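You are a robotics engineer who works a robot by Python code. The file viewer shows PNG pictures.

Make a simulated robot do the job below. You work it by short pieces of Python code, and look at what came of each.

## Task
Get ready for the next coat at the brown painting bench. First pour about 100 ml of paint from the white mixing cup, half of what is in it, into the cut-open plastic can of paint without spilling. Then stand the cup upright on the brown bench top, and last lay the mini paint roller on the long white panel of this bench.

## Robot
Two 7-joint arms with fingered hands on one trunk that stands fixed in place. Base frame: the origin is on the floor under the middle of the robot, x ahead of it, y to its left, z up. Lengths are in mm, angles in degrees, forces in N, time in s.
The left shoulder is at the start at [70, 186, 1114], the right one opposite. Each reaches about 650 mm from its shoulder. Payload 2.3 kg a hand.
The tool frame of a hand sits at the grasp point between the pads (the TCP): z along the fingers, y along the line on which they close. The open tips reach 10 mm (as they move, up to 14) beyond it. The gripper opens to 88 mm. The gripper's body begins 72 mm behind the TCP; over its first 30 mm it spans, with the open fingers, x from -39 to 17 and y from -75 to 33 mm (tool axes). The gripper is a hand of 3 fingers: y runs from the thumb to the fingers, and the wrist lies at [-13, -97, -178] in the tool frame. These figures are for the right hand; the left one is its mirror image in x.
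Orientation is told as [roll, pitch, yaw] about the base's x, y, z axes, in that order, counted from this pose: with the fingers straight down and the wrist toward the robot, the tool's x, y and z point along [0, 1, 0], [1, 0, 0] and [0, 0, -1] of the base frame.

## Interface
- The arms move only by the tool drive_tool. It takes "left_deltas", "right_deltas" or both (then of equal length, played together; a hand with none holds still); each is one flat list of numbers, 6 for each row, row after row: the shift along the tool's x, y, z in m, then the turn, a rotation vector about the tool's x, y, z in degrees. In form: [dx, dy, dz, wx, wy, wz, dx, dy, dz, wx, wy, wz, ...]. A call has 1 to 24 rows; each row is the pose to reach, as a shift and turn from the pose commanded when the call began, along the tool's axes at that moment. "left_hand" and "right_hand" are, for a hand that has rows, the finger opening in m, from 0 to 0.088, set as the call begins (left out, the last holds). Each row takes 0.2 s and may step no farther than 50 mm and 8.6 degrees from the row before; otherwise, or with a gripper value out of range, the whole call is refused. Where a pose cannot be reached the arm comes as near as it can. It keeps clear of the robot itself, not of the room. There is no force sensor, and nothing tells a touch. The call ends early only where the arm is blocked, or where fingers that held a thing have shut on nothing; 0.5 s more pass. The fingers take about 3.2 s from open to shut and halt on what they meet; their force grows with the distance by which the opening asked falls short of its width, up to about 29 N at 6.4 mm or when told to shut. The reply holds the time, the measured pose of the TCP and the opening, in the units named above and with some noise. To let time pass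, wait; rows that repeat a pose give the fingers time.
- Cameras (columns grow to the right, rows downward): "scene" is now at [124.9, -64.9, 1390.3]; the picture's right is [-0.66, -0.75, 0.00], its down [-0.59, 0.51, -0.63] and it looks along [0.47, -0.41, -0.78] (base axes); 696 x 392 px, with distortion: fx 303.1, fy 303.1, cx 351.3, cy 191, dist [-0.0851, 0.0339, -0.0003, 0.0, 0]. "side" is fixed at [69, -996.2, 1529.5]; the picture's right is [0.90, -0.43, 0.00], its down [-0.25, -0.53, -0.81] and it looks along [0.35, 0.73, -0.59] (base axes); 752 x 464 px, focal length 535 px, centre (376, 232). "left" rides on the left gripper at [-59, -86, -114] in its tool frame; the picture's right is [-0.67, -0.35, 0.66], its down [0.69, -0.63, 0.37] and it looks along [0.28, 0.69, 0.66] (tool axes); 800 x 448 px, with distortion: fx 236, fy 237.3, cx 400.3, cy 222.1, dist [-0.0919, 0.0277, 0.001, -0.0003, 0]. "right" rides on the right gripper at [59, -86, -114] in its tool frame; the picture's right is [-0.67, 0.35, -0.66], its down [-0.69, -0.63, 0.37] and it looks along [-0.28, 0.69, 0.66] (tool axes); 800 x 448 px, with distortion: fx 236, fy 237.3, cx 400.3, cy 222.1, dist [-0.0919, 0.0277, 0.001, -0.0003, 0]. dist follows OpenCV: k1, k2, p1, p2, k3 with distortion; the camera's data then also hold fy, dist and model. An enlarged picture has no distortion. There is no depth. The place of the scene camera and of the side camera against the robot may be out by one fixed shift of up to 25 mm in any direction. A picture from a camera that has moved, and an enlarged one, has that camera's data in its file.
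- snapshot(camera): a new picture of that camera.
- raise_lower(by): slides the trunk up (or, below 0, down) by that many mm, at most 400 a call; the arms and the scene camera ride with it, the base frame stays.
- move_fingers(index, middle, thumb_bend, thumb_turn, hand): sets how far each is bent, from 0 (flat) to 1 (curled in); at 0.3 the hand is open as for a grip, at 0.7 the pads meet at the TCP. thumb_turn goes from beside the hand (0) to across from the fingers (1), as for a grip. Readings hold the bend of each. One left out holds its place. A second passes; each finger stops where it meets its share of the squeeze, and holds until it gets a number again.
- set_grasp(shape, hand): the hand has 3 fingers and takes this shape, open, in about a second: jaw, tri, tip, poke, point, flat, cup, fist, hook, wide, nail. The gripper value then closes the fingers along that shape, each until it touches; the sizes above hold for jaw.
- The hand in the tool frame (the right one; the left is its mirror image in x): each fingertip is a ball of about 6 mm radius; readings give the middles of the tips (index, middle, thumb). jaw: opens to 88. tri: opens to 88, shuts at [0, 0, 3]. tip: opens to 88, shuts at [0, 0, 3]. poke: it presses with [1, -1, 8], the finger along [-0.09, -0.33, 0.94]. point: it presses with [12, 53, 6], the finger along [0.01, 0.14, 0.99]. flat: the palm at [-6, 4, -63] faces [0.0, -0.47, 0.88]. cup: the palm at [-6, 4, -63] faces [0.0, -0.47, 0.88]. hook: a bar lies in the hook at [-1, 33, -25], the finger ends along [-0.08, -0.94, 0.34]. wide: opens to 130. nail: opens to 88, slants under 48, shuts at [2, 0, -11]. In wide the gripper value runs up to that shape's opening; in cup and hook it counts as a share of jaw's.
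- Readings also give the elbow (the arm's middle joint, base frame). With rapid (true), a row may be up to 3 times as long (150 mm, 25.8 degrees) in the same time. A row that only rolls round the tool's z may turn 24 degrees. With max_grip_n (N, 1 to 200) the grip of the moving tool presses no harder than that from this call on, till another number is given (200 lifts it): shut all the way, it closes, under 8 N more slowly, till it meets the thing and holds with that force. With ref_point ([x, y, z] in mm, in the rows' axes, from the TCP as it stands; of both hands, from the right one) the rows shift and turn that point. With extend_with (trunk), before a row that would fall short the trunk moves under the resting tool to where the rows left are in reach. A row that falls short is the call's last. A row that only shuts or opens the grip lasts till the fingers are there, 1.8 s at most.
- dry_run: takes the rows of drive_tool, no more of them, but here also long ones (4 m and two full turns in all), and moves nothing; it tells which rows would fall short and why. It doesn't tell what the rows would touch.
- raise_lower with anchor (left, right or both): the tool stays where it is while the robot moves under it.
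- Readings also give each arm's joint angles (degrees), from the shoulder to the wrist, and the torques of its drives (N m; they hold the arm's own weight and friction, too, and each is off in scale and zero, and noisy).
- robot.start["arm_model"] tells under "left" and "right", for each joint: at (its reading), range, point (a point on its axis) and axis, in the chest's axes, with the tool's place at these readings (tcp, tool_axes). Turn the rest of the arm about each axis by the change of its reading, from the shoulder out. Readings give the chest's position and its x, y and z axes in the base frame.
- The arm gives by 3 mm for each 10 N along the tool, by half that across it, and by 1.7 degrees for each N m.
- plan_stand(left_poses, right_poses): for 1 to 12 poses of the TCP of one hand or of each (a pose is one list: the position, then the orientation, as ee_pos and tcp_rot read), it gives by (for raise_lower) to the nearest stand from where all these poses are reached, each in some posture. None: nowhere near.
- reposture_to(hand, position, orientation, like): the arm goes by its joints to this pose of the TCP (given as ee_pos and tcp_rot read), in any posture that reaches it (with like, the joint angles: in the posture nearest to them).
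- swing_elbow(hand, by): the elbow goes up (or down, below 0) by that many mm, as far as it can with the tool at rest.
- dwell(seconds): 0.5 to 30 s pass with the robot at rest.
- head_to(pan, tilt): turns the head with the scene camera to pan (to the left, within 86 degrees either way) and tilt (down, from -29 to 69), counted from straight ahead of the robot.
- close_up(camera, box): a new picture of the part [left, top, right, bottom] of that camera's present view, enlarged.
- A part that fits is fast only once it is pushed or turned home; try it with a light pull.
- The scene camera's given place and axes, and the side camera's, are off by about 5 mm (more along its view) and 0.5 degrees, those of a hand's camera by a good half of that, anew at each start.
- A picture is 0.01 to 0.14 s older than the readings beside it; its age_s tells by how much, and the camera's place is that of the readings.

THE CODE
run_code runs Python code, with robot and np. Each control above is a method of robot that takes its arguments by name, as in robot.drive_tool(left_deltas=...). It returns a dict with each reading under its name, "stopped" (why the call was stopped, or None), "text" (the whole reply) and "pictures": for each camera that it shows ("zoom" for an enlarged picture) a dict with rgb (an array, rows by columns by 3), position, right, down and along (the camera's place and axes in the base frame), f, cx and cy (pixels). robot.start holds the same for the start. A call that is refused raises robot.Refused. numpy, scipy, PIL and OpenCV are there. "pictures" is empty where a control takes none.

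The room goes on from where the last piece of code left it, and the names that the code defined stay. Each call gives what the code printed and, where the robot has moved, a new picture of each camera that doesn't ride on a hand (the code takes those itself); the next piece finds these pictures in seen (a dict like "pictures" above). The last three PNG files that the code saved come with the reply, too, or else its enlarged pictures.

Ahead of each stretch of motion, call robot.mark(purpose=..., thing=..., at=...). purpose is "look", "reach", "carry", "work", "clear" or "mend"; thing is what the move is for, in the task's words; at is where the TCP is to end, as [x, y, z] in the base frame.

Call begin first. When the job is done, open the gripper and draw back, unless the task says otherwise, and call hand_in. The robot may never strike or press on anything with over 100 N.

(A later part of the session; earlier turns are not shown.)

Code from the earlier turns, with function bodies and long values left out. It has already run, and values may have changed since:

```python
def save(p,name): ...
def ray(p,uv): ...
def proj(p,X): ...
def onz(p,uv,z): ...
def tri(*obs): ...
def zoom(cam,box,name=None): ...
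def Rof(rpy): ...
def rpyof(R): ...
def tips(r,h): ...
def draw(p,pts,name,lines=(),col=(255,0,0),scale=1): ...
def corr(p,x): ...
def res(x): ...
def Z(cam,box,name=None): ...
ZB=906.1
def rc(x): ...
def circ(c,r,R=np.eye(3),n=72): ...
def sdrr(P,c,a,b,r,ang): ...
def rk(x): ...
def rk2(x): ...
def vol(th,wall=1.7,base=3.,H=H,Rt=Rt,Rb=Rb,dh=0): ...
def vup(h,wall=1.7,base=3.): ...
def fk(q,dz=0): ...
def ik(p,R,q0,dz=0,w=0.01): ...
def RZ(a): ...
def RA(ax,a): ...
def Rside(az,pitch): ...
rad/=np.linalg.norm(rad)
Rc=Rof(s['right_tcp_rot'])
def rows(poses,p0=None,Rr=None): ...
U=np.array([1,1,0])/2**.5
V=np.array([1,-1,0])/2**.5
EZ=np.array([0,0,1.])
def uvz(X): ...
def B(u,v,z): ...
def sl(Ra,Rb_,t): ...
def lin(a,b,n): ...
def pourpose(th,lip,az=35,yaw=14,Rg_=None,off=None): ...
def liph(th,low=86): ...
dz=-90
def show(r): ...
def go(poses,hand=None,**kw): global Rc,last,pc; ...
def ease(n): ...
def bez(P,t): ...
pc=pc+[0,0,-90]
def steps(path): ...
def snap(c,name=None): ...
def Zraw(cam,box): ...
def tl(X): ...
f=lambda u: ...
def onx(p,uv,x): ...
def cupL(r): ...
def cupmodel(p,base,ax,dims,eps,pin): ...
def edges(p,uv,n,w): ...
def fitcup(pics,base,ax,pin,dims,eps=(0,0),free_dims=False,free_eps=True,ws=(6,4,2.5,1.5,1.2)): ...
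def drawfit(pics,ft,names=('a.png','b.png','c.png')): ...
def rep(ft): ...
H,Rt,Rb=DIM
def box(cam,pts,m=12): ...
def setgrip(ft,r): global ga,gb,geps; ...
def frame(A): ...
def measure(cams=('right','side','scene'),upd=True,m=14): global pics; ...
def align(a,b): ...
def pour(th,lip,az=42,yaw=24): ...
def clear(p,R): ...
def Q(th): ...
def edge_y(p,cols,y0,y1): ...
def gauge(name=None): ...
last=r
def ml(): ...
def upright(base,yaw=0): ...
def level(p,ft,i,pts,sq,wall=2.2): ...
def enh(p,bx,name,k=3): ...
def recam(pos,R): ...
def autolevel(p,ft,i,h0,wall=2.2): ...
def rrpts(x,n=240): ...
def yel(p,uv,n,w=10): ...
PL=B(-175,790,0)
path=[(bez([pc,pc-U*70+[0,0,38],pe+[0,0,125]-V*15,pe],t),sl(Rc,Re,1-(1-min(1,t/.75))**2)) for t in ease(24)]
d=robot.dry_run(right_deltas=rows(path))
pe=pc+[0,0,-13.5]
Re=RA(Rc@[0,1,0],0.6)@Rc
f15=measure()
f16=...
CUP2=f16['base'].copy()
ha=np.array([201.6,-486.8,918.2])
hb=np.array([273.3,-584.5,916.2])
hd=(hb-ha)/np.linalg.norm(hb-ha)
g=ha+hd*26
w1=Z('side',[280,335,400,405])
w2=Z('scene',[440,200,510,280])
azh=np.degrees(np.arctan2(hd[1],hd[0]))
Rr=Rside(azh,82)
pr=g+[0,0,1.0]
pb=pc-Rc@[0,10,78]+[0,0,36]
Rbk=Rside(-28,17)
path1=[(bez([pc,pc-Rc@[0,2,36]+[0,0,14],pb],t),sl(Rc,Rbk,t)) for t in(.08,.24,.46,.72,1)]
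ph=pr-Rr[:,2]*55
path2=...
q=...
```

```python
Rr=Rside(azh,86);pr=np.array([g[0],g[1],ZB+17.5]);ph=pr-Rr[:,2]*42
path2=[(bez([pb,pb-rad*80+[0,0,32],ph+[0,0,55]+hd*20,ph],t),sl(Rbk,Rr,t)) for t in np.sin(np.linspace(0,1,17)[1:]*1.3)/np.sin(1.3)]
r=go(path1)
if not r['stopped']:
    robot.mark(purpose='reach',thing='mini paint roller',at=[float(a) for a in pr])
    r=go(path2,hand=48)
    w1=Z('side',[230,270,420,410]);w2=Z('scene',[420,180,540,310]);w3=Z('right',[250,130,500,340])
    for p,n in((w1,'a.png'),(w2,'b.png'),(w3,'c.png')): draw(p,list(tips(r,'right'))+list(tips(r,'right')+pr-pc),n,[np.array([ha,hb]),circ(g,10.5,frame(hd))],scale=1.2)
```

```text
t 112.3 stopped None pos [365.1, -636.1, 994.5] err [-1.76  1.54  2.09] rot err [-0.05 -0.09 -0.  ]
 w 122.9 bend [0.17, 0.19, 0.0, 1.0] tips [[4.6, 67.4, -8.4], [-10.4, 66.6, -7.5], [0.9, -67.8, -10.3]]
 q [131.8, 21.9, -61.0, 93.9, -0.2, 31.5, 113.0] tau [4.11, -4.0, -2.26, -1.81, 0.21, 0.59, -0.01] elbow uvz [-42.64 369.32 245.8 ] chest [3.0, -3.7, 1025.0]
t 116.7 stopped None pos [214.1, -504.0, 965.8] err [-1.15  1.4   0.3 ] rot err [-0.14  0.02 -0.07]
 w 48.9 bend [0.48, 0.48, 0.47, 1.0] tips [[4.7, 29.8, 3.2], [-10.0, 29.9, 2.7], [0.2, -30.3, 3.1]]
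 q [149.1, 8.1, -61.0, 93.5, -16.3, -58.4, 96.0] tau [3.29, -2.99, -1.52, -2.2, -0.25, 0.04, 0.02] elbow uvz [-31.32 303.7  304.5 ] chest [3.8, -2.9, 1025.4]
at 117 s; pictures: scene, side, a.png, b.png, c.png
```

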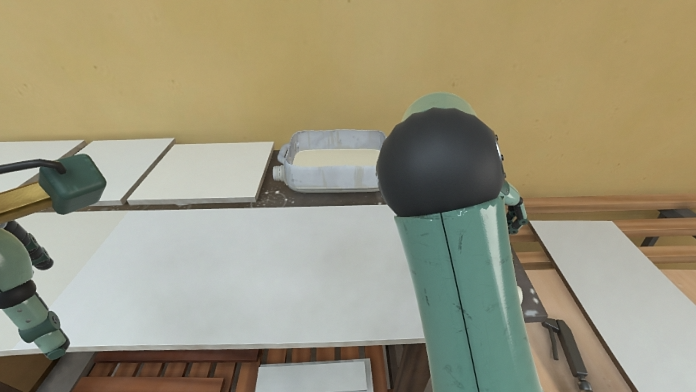

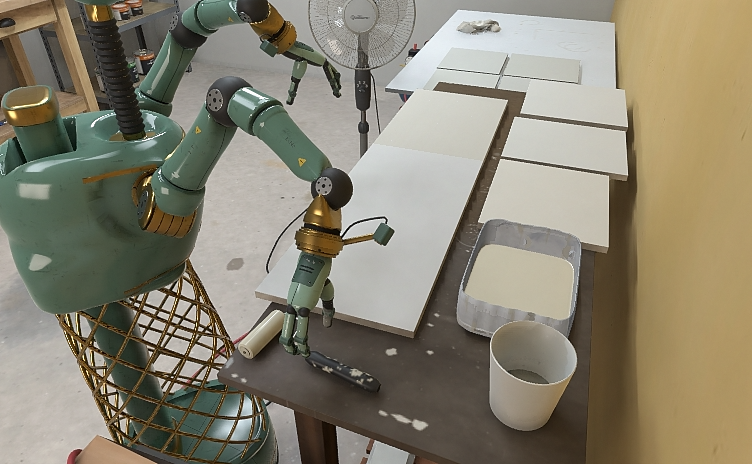

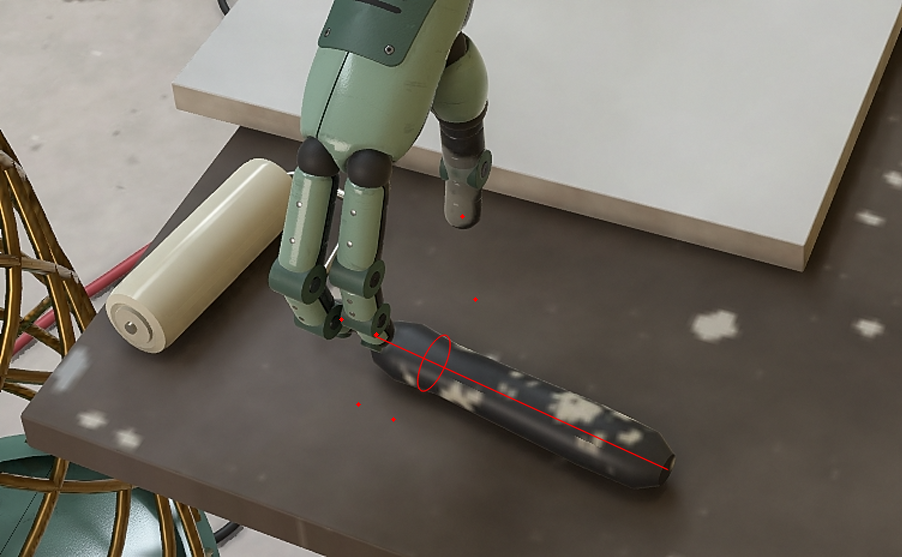

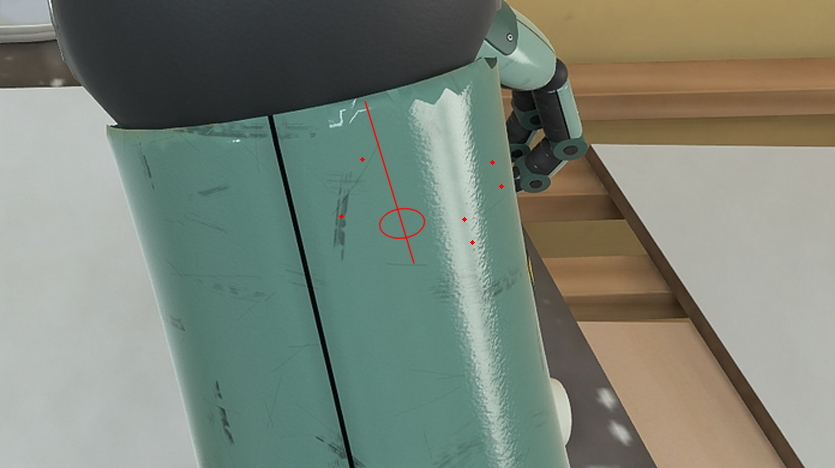

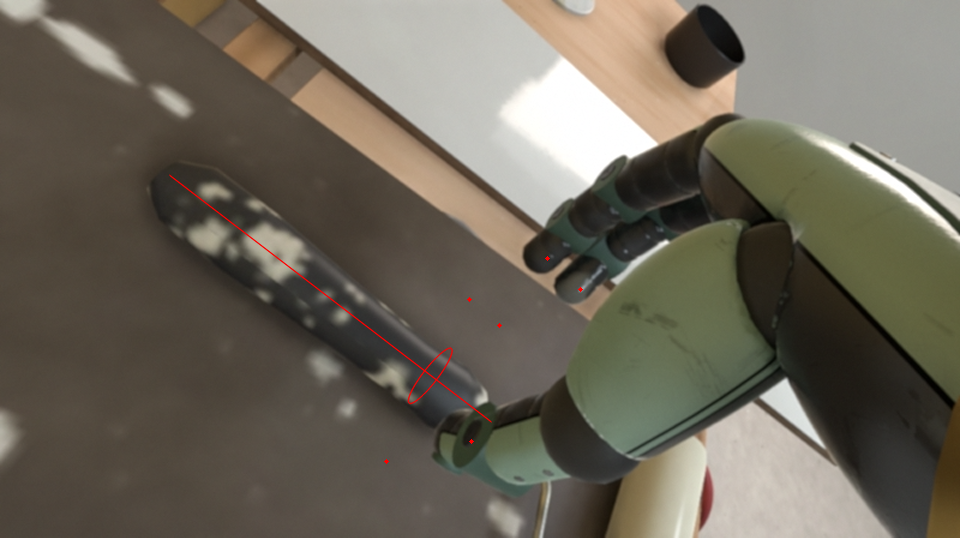

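```python
pr=np.array([g[0],g[1],ZB+12.8])
r=go([(pc+(pr-pc)*t,Rr) for t in(.15,.4,.65,.85,.96,1)],hand=40)
r=go([(pc,Rc)],hand=0,max_grip_n=22)
w1=Z('side',[230,270,420,410],'a.png');w3=Z('right',[230,110,500,340],'b.png')
```

```text
t 118.2 stopped None pos [215.8, -506.0, 919.3] err [-1.18  1.76  0.4 ] rot err [-0.14  0.02 -0.07]
 w 39.4 bend [0.52, 0.52, 0.52, 1.0] tips [[5.5, 25.9, 3.2], [-9.1, 25.8, 2.7], [0.7, -26.9, 2.5]]
 q [143.3, 10.7, -59.0, 97.7, -14.8, -49.6, 99.8] tau [4.02, -3.55, -1.89, -1.84, -0.24, 0.0, 0.04] elbow uvz [-27.86 323.15 290.3 ] chest [3.9, -3.0, 1025.4]
t 120.1 stopped None pos [215.9, -505.8, 919.8] err [-1.08  1.96  0.9 ] rot err [-0.14  0.02 -0.07]
 w 14.3 bend [0.65, 0.63, 0.63, 1.0] tips [[3.7, 12.5, 3.2], [-8.5, 14.4, 3.0], [0.7, -13.7, 2.3]]
 q [143.4, 10.8, -59.1, 97.7, -14.8, -49.7, 99.8] tau [3.85, -2.92, -1.85, -1.8, -0.23, -0.06, 0.02] elbow uvz [-29.49 322.94 288.6 ] chest [3.9, -2.8, 1025.4]
at 120 s; pictures: scene, side, a.png, b.png
```

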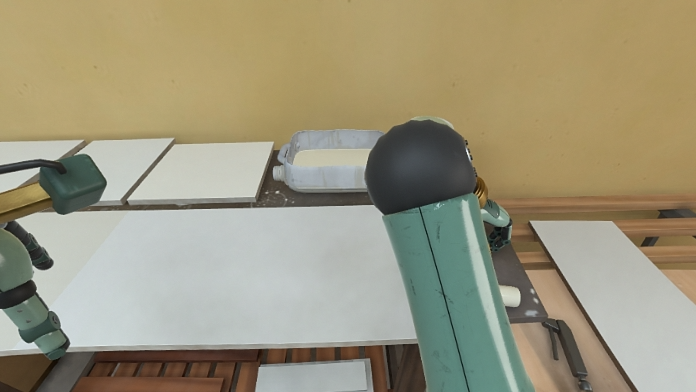

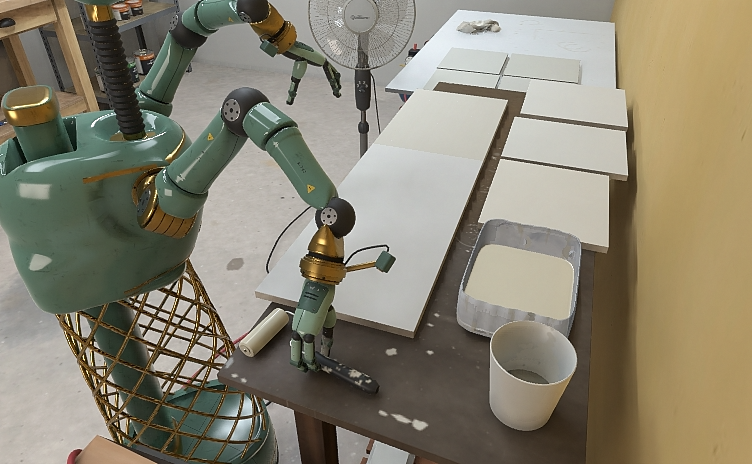

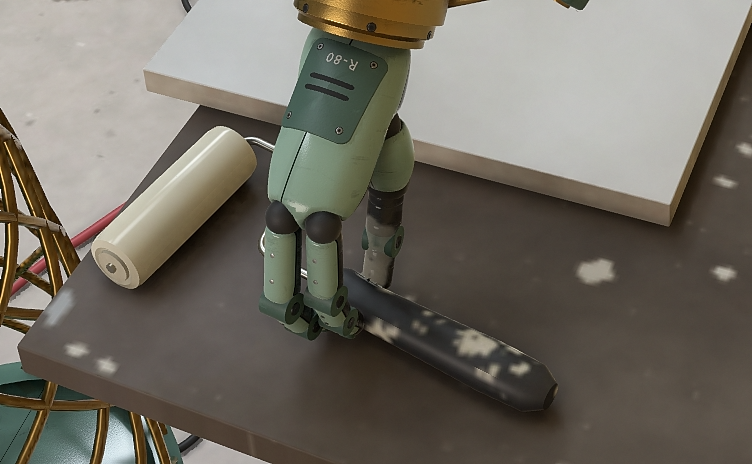

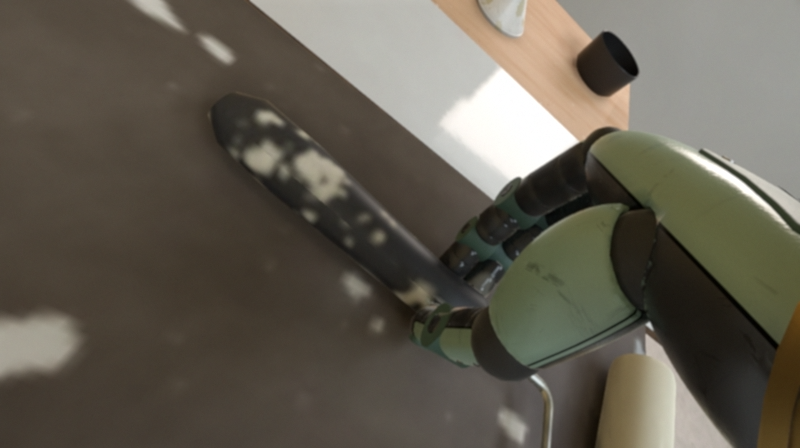

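```python
pdest=B(5,500,14.4+12.8)
robot.mark(purpose='carry',thing='mini paint roller',at=[float(a) for a in pdest])
p1=pc+[0,0,48]+U*4
r=go([(pc+(p1-pc)*t,Rr) for t in(.05,.17,.36,.6,.82,1)])
w1=Z('side',[215,245,420,405],'a.png');w3=Z('right',[230,110,560,448],'b.png')
```

```text
t 121.6 stopped None pos [217.5, -503.7, 968.3] err [-2.31  1.23  1.4 ] rot err [-0.16 -0.12 -0.07]
 w 14.0 bend [0.65, 0.62, 0.63, 1.0] tips [[5.7, 13.3, 3.0], [-10.6, 13.9, 3.2], [0.7, -13.7, 2.3]]
 q [148.3, 7.6, -61.3, 92.6, -14.9, -59.2, 95.2] tau [2.99, -2.8, -1.75, -2.64, -0.32, 0.03, 0.02] elbow uvz [-26.09 306.53 301.8 ] chest [3.8, -2.9, 1025.4]
at 122 s; pictures: scene, side, a.png, b.png
```

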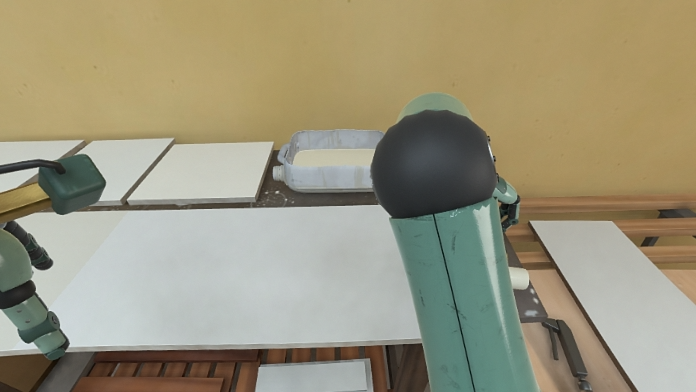

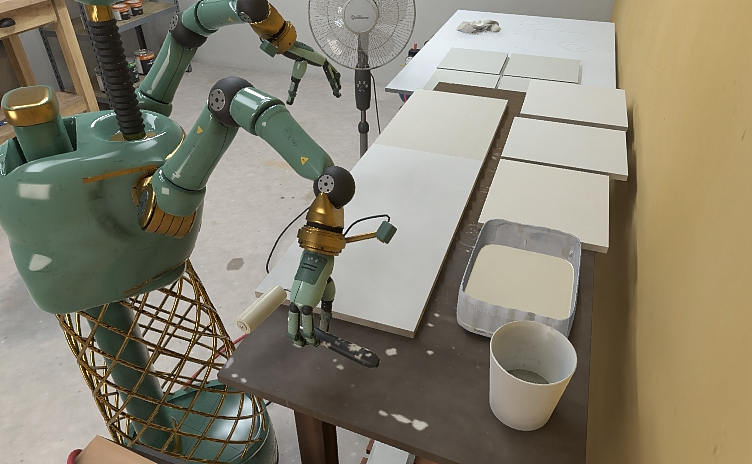

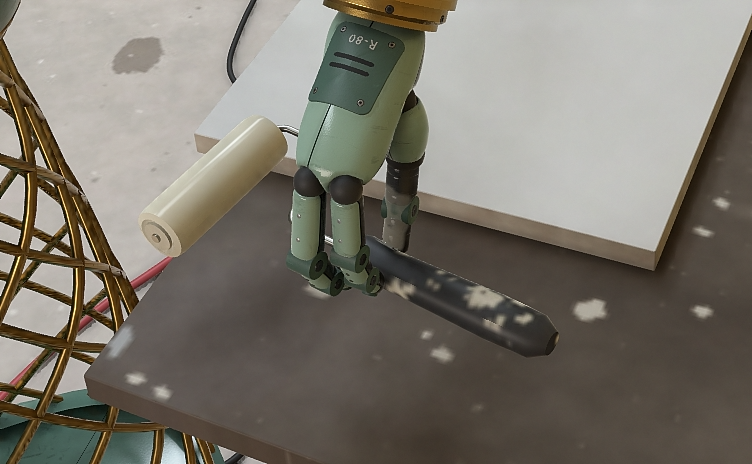

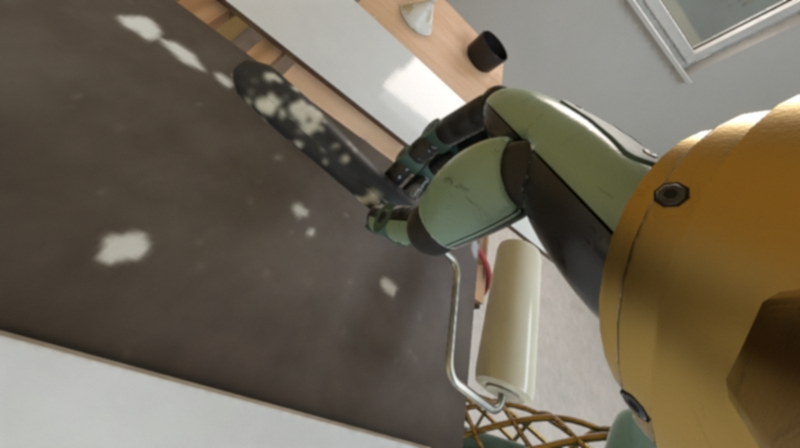

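```python
print('handle end',uvz(tri((w1,(553,343)),(w3,(240,70)))[0]))
pdest=B(-22,502,14.4+12.6);Rd=RZ(5)@Rr
pa_=pdest+[0,0,8]
path=[(bez([pc,pc+[0,0,22]+U*40,pa_+[0,0,62]-U*10,pa_],t),sl(Rc,Rd,t)) for t in ease(15)]+[(pdest+[0,0,z],Rd) for z in(4,1.5,0)]
q=np.array(last['right_joint angles']);lc=snap('left')['position']
for p,R in path[::2]:
    q,e=ik(p,R,q,dz);_,_,pts=fk(q,dz);print(q.round(),uvz(p).round(),uvz(pts[3]).round(),round(min(np.linalg.norm(pts[3]+(pts[5]-pts[3])*t-lc) for t in np.linspace(0,1,9))))
d=robot.dry_run(right_deltas=rows(path));print(d['text'],steps(path))
if 'every row is in reach' in d['text'] and np.linalg.norm(pts[3]-lc)>75:
    r=go(path)
    w1=Z('side',[260,190,460,345],'a.png');w3=Z('right',[230,110,560,448],'b.png')
```

```text
handle end [[-218.22  604.46   57.6 ]]
[147.   8. -60.  90. -14. -61.  95.] [[-198.  512.   63.]] [[-28. 310. 299.]] 195
[147.   6. -59.  90. -14. -63.  96.] [[-181.  512.   69.]] [[-19. 305. 300.]] 185
[147.   2. -56.  89. -12. -67.  97.] [[-150.  510.   76.]] [[ -4. 296. 300.]] 170
[145.  -3. -52.  88.  -9. -72. 100.] [[-111.  508.   80.]] [[ 14. 287. 297.]] 151
[143.  -7. -49.  86.  -6. -75. 103.] [[-71. 505.  76.]] [[ 32. 280. 290.]] 134
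[140. -10. -46.  84.  -4. -77. 106.] [[-42. 503.  64.]] [[ 46. 278. 281.]] 122
[138. -11. -44.  85.  -2. -75. 108.] [[-26. 502.  48.]] [[ 54. 278. 274.]] 116
[136. -11. -43.  86.  -1. -73. 109.] [[-22. 502.  35.]] [[ 59. 280. 269.]] 113
[136. -11. -43.  86.  -1. -72. 110.] [[-22. 502.  28.]] [[ 60. 281. 267.]] 113
every row is in reach
right fingertips at the last pose, as now bent (base frame): [[332.0, -382.0, 932.0], [321.0, -371.0, 930.0], [350.0, -361.0, 932.0]] (np.float64(20.49605719053671), np.float64(0.4411851851851837))
t 125.7 stopped None pos [339.4, -369.1, 935.6] err [-0.01  1.42  2.5 ] rot err [-0.01 -0.14 -0.07]
 w 13.5 bend [0.65, 0.63, 0.63, 1.0] tips [[4.5, 12.2, 2.3], [-10.6, 13.9, 3.2], [0.7, -13.7, 2.3]]
 q [137.0, -11.9, -42.0, 88.6, -1.4, -71.0, 110.0] tau [4.32, -0.23, -2.08, -2.12, -0.24, -0.01, -0.01] elbow uvz [ 61.73 277.4  275.2 ] chest [4.2, -0.9, 1024.3]
at 126 s; pictures: scene, side, a.png, b.png
```

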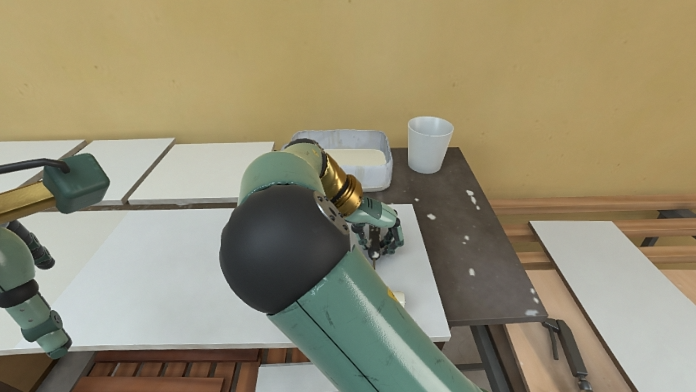

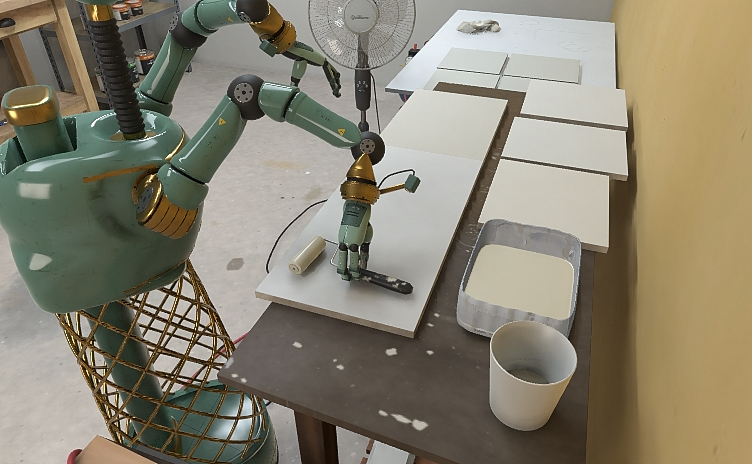

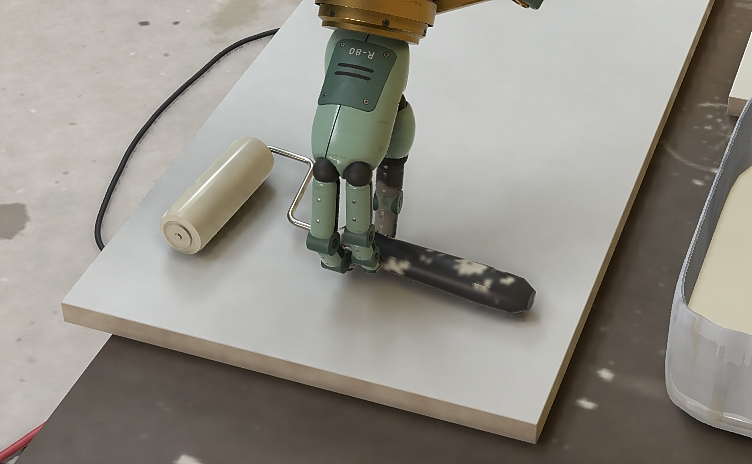

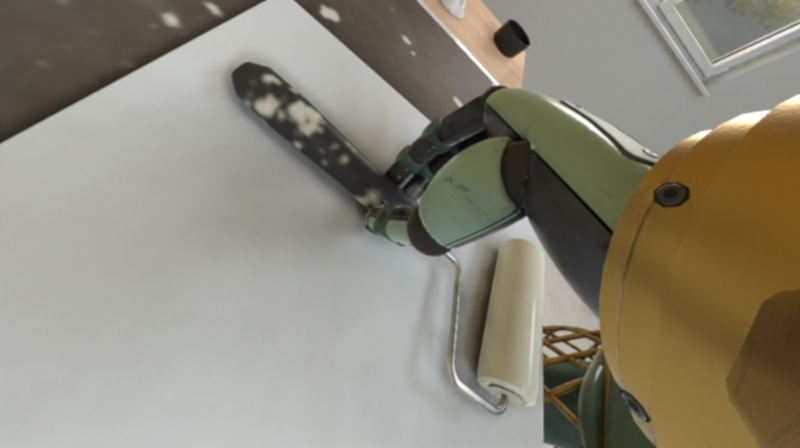

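```python
r=go([(pc+[0,0,-1.8],Rc)])
pend=B(-110,490,150)
robot.mark(purpose='clear',thing='mini paint roller',at=[float(a) for a in pend])
r=go([(pc,Rc)],hand=42)
path=[(bez([pc,pc+[0,0,95],pend],t),Rc) for t in ease(10)]
d=robot.dry_run(right_deltas=rows(path));print(d['text'])
if 'every row is in reach' in d['text']:
    r=go(path,hand=85)
w1=Z('side',[240,200,460,350],'a.png');w2=Z('side',[430,210,620,440],'b.png');w3=Z('right',[0,0,500,448],'c.png');print(ml())
```

```text
t 126.2 stopped None pos [339.1, -368.6, 935.3] err [-0.31  1.92  4.  ] rot err [-0.01 -0.14 -0.07]
 w 13.9 bend [0.65, 0.63, 0.63, 1.0] tips [[5.1, 13.2, 2.2], [-10.6, 13.9, 3.2], [0.7, -13.7, 2.3]]
 q [137.0, -12.0, -42.0, 88.8, -1.3, -70.8, 110.1] tau [3.34, 0.25, -0.89, -1.06, 0.26, -0.33, -0.08] elbow uvz [ 58.69 278.03 273.6 ] chest [3.9, -0.9, 1024.4]
t 127.6 stopped None pos [339.3, -369.7, 933.2] err [-0.11  0.82  1.9 ] rot err [ 0.14 -0.01 -0.07]
 w 39.8 bend [0.51, 0.51, 0.52, 1.0] tips [[4.9, 27.0, 3.4], [-9.0, 27.0, 4.3], [-0.1, -27.5, 3.7]]
 q [136.8, -12.0, -41.9, 88.9, -1.2, -70.6, 110.2] tau [4.68, -0.35, -2.12, -1.99, -0.29, -0.08, 0.03] elbow uvz [ 59.96 275.91 271.3 ] chest [4.6, -1.3, 1024.2]
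every row is in reach
right fingertips at the last pose, as now bent (base frame): [[251.0, -445.0, 1054.0], [242.0, -434.0, 1052.0], [289.0, -405.0, 1054.0]]
t 130.1 stopped None pos [267.7, -422.7, 1056.1] err [-1.    1.56  0.  ] rot err [ 0.21 -0.08 -0.07]
 w 80.8 bend [0.32, 0.31, 0.33, 0.98] tips [[5.0, 47.9, 3.6], [-9.1, 48.3, 2.9], [0.1, -49.0, 2.3]]
 q [154.7, -6.7, -54.0, 83.2, -12.8, -82.2, 92.1] tau [3.48, -2.25, -1.72, -2.04, -0.37, 0.16, 0.02] elbow uvz [  3.89 253.07 318.4 ] chest [3.8, -2.3, 1024.1]
108.51682877174377
at 130 s; pictures: scene, side, a.png, b.png, c.png
```

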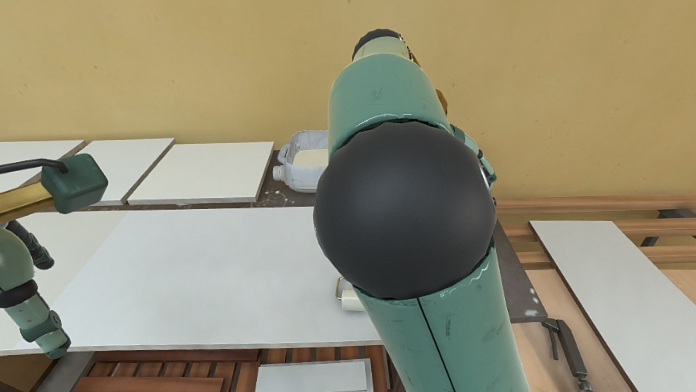

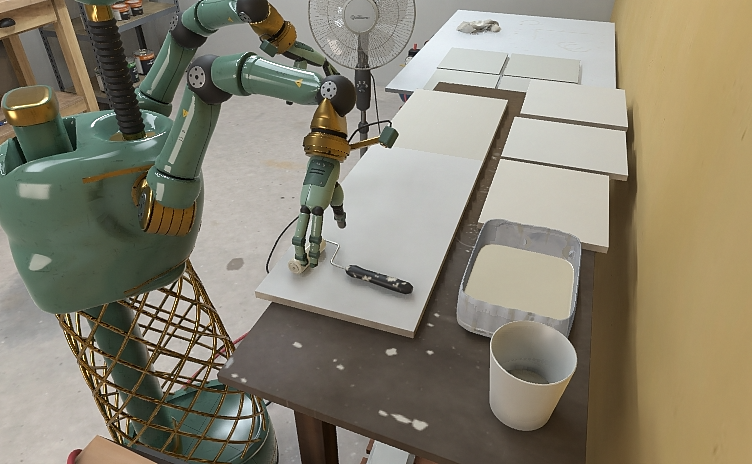

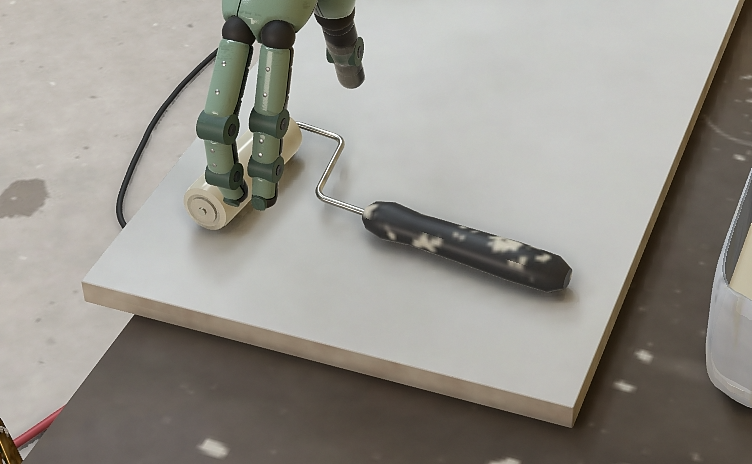

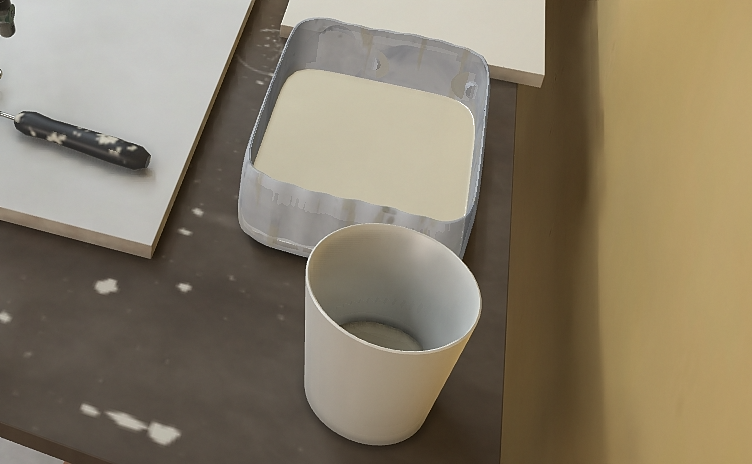

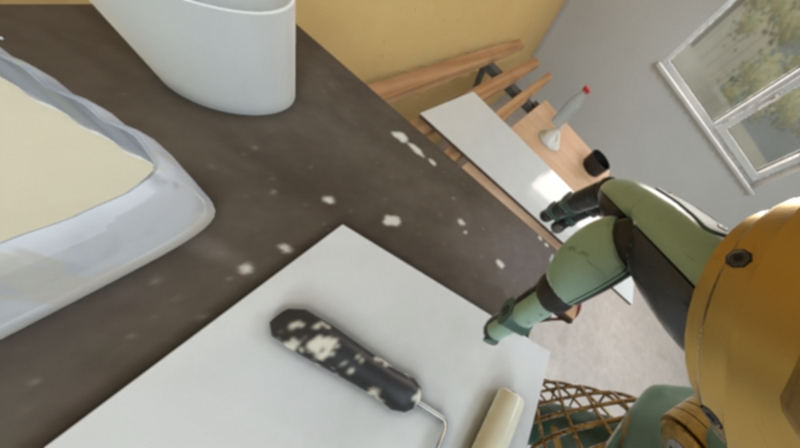

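Request:
hand_in()

```text
Handed in.
```

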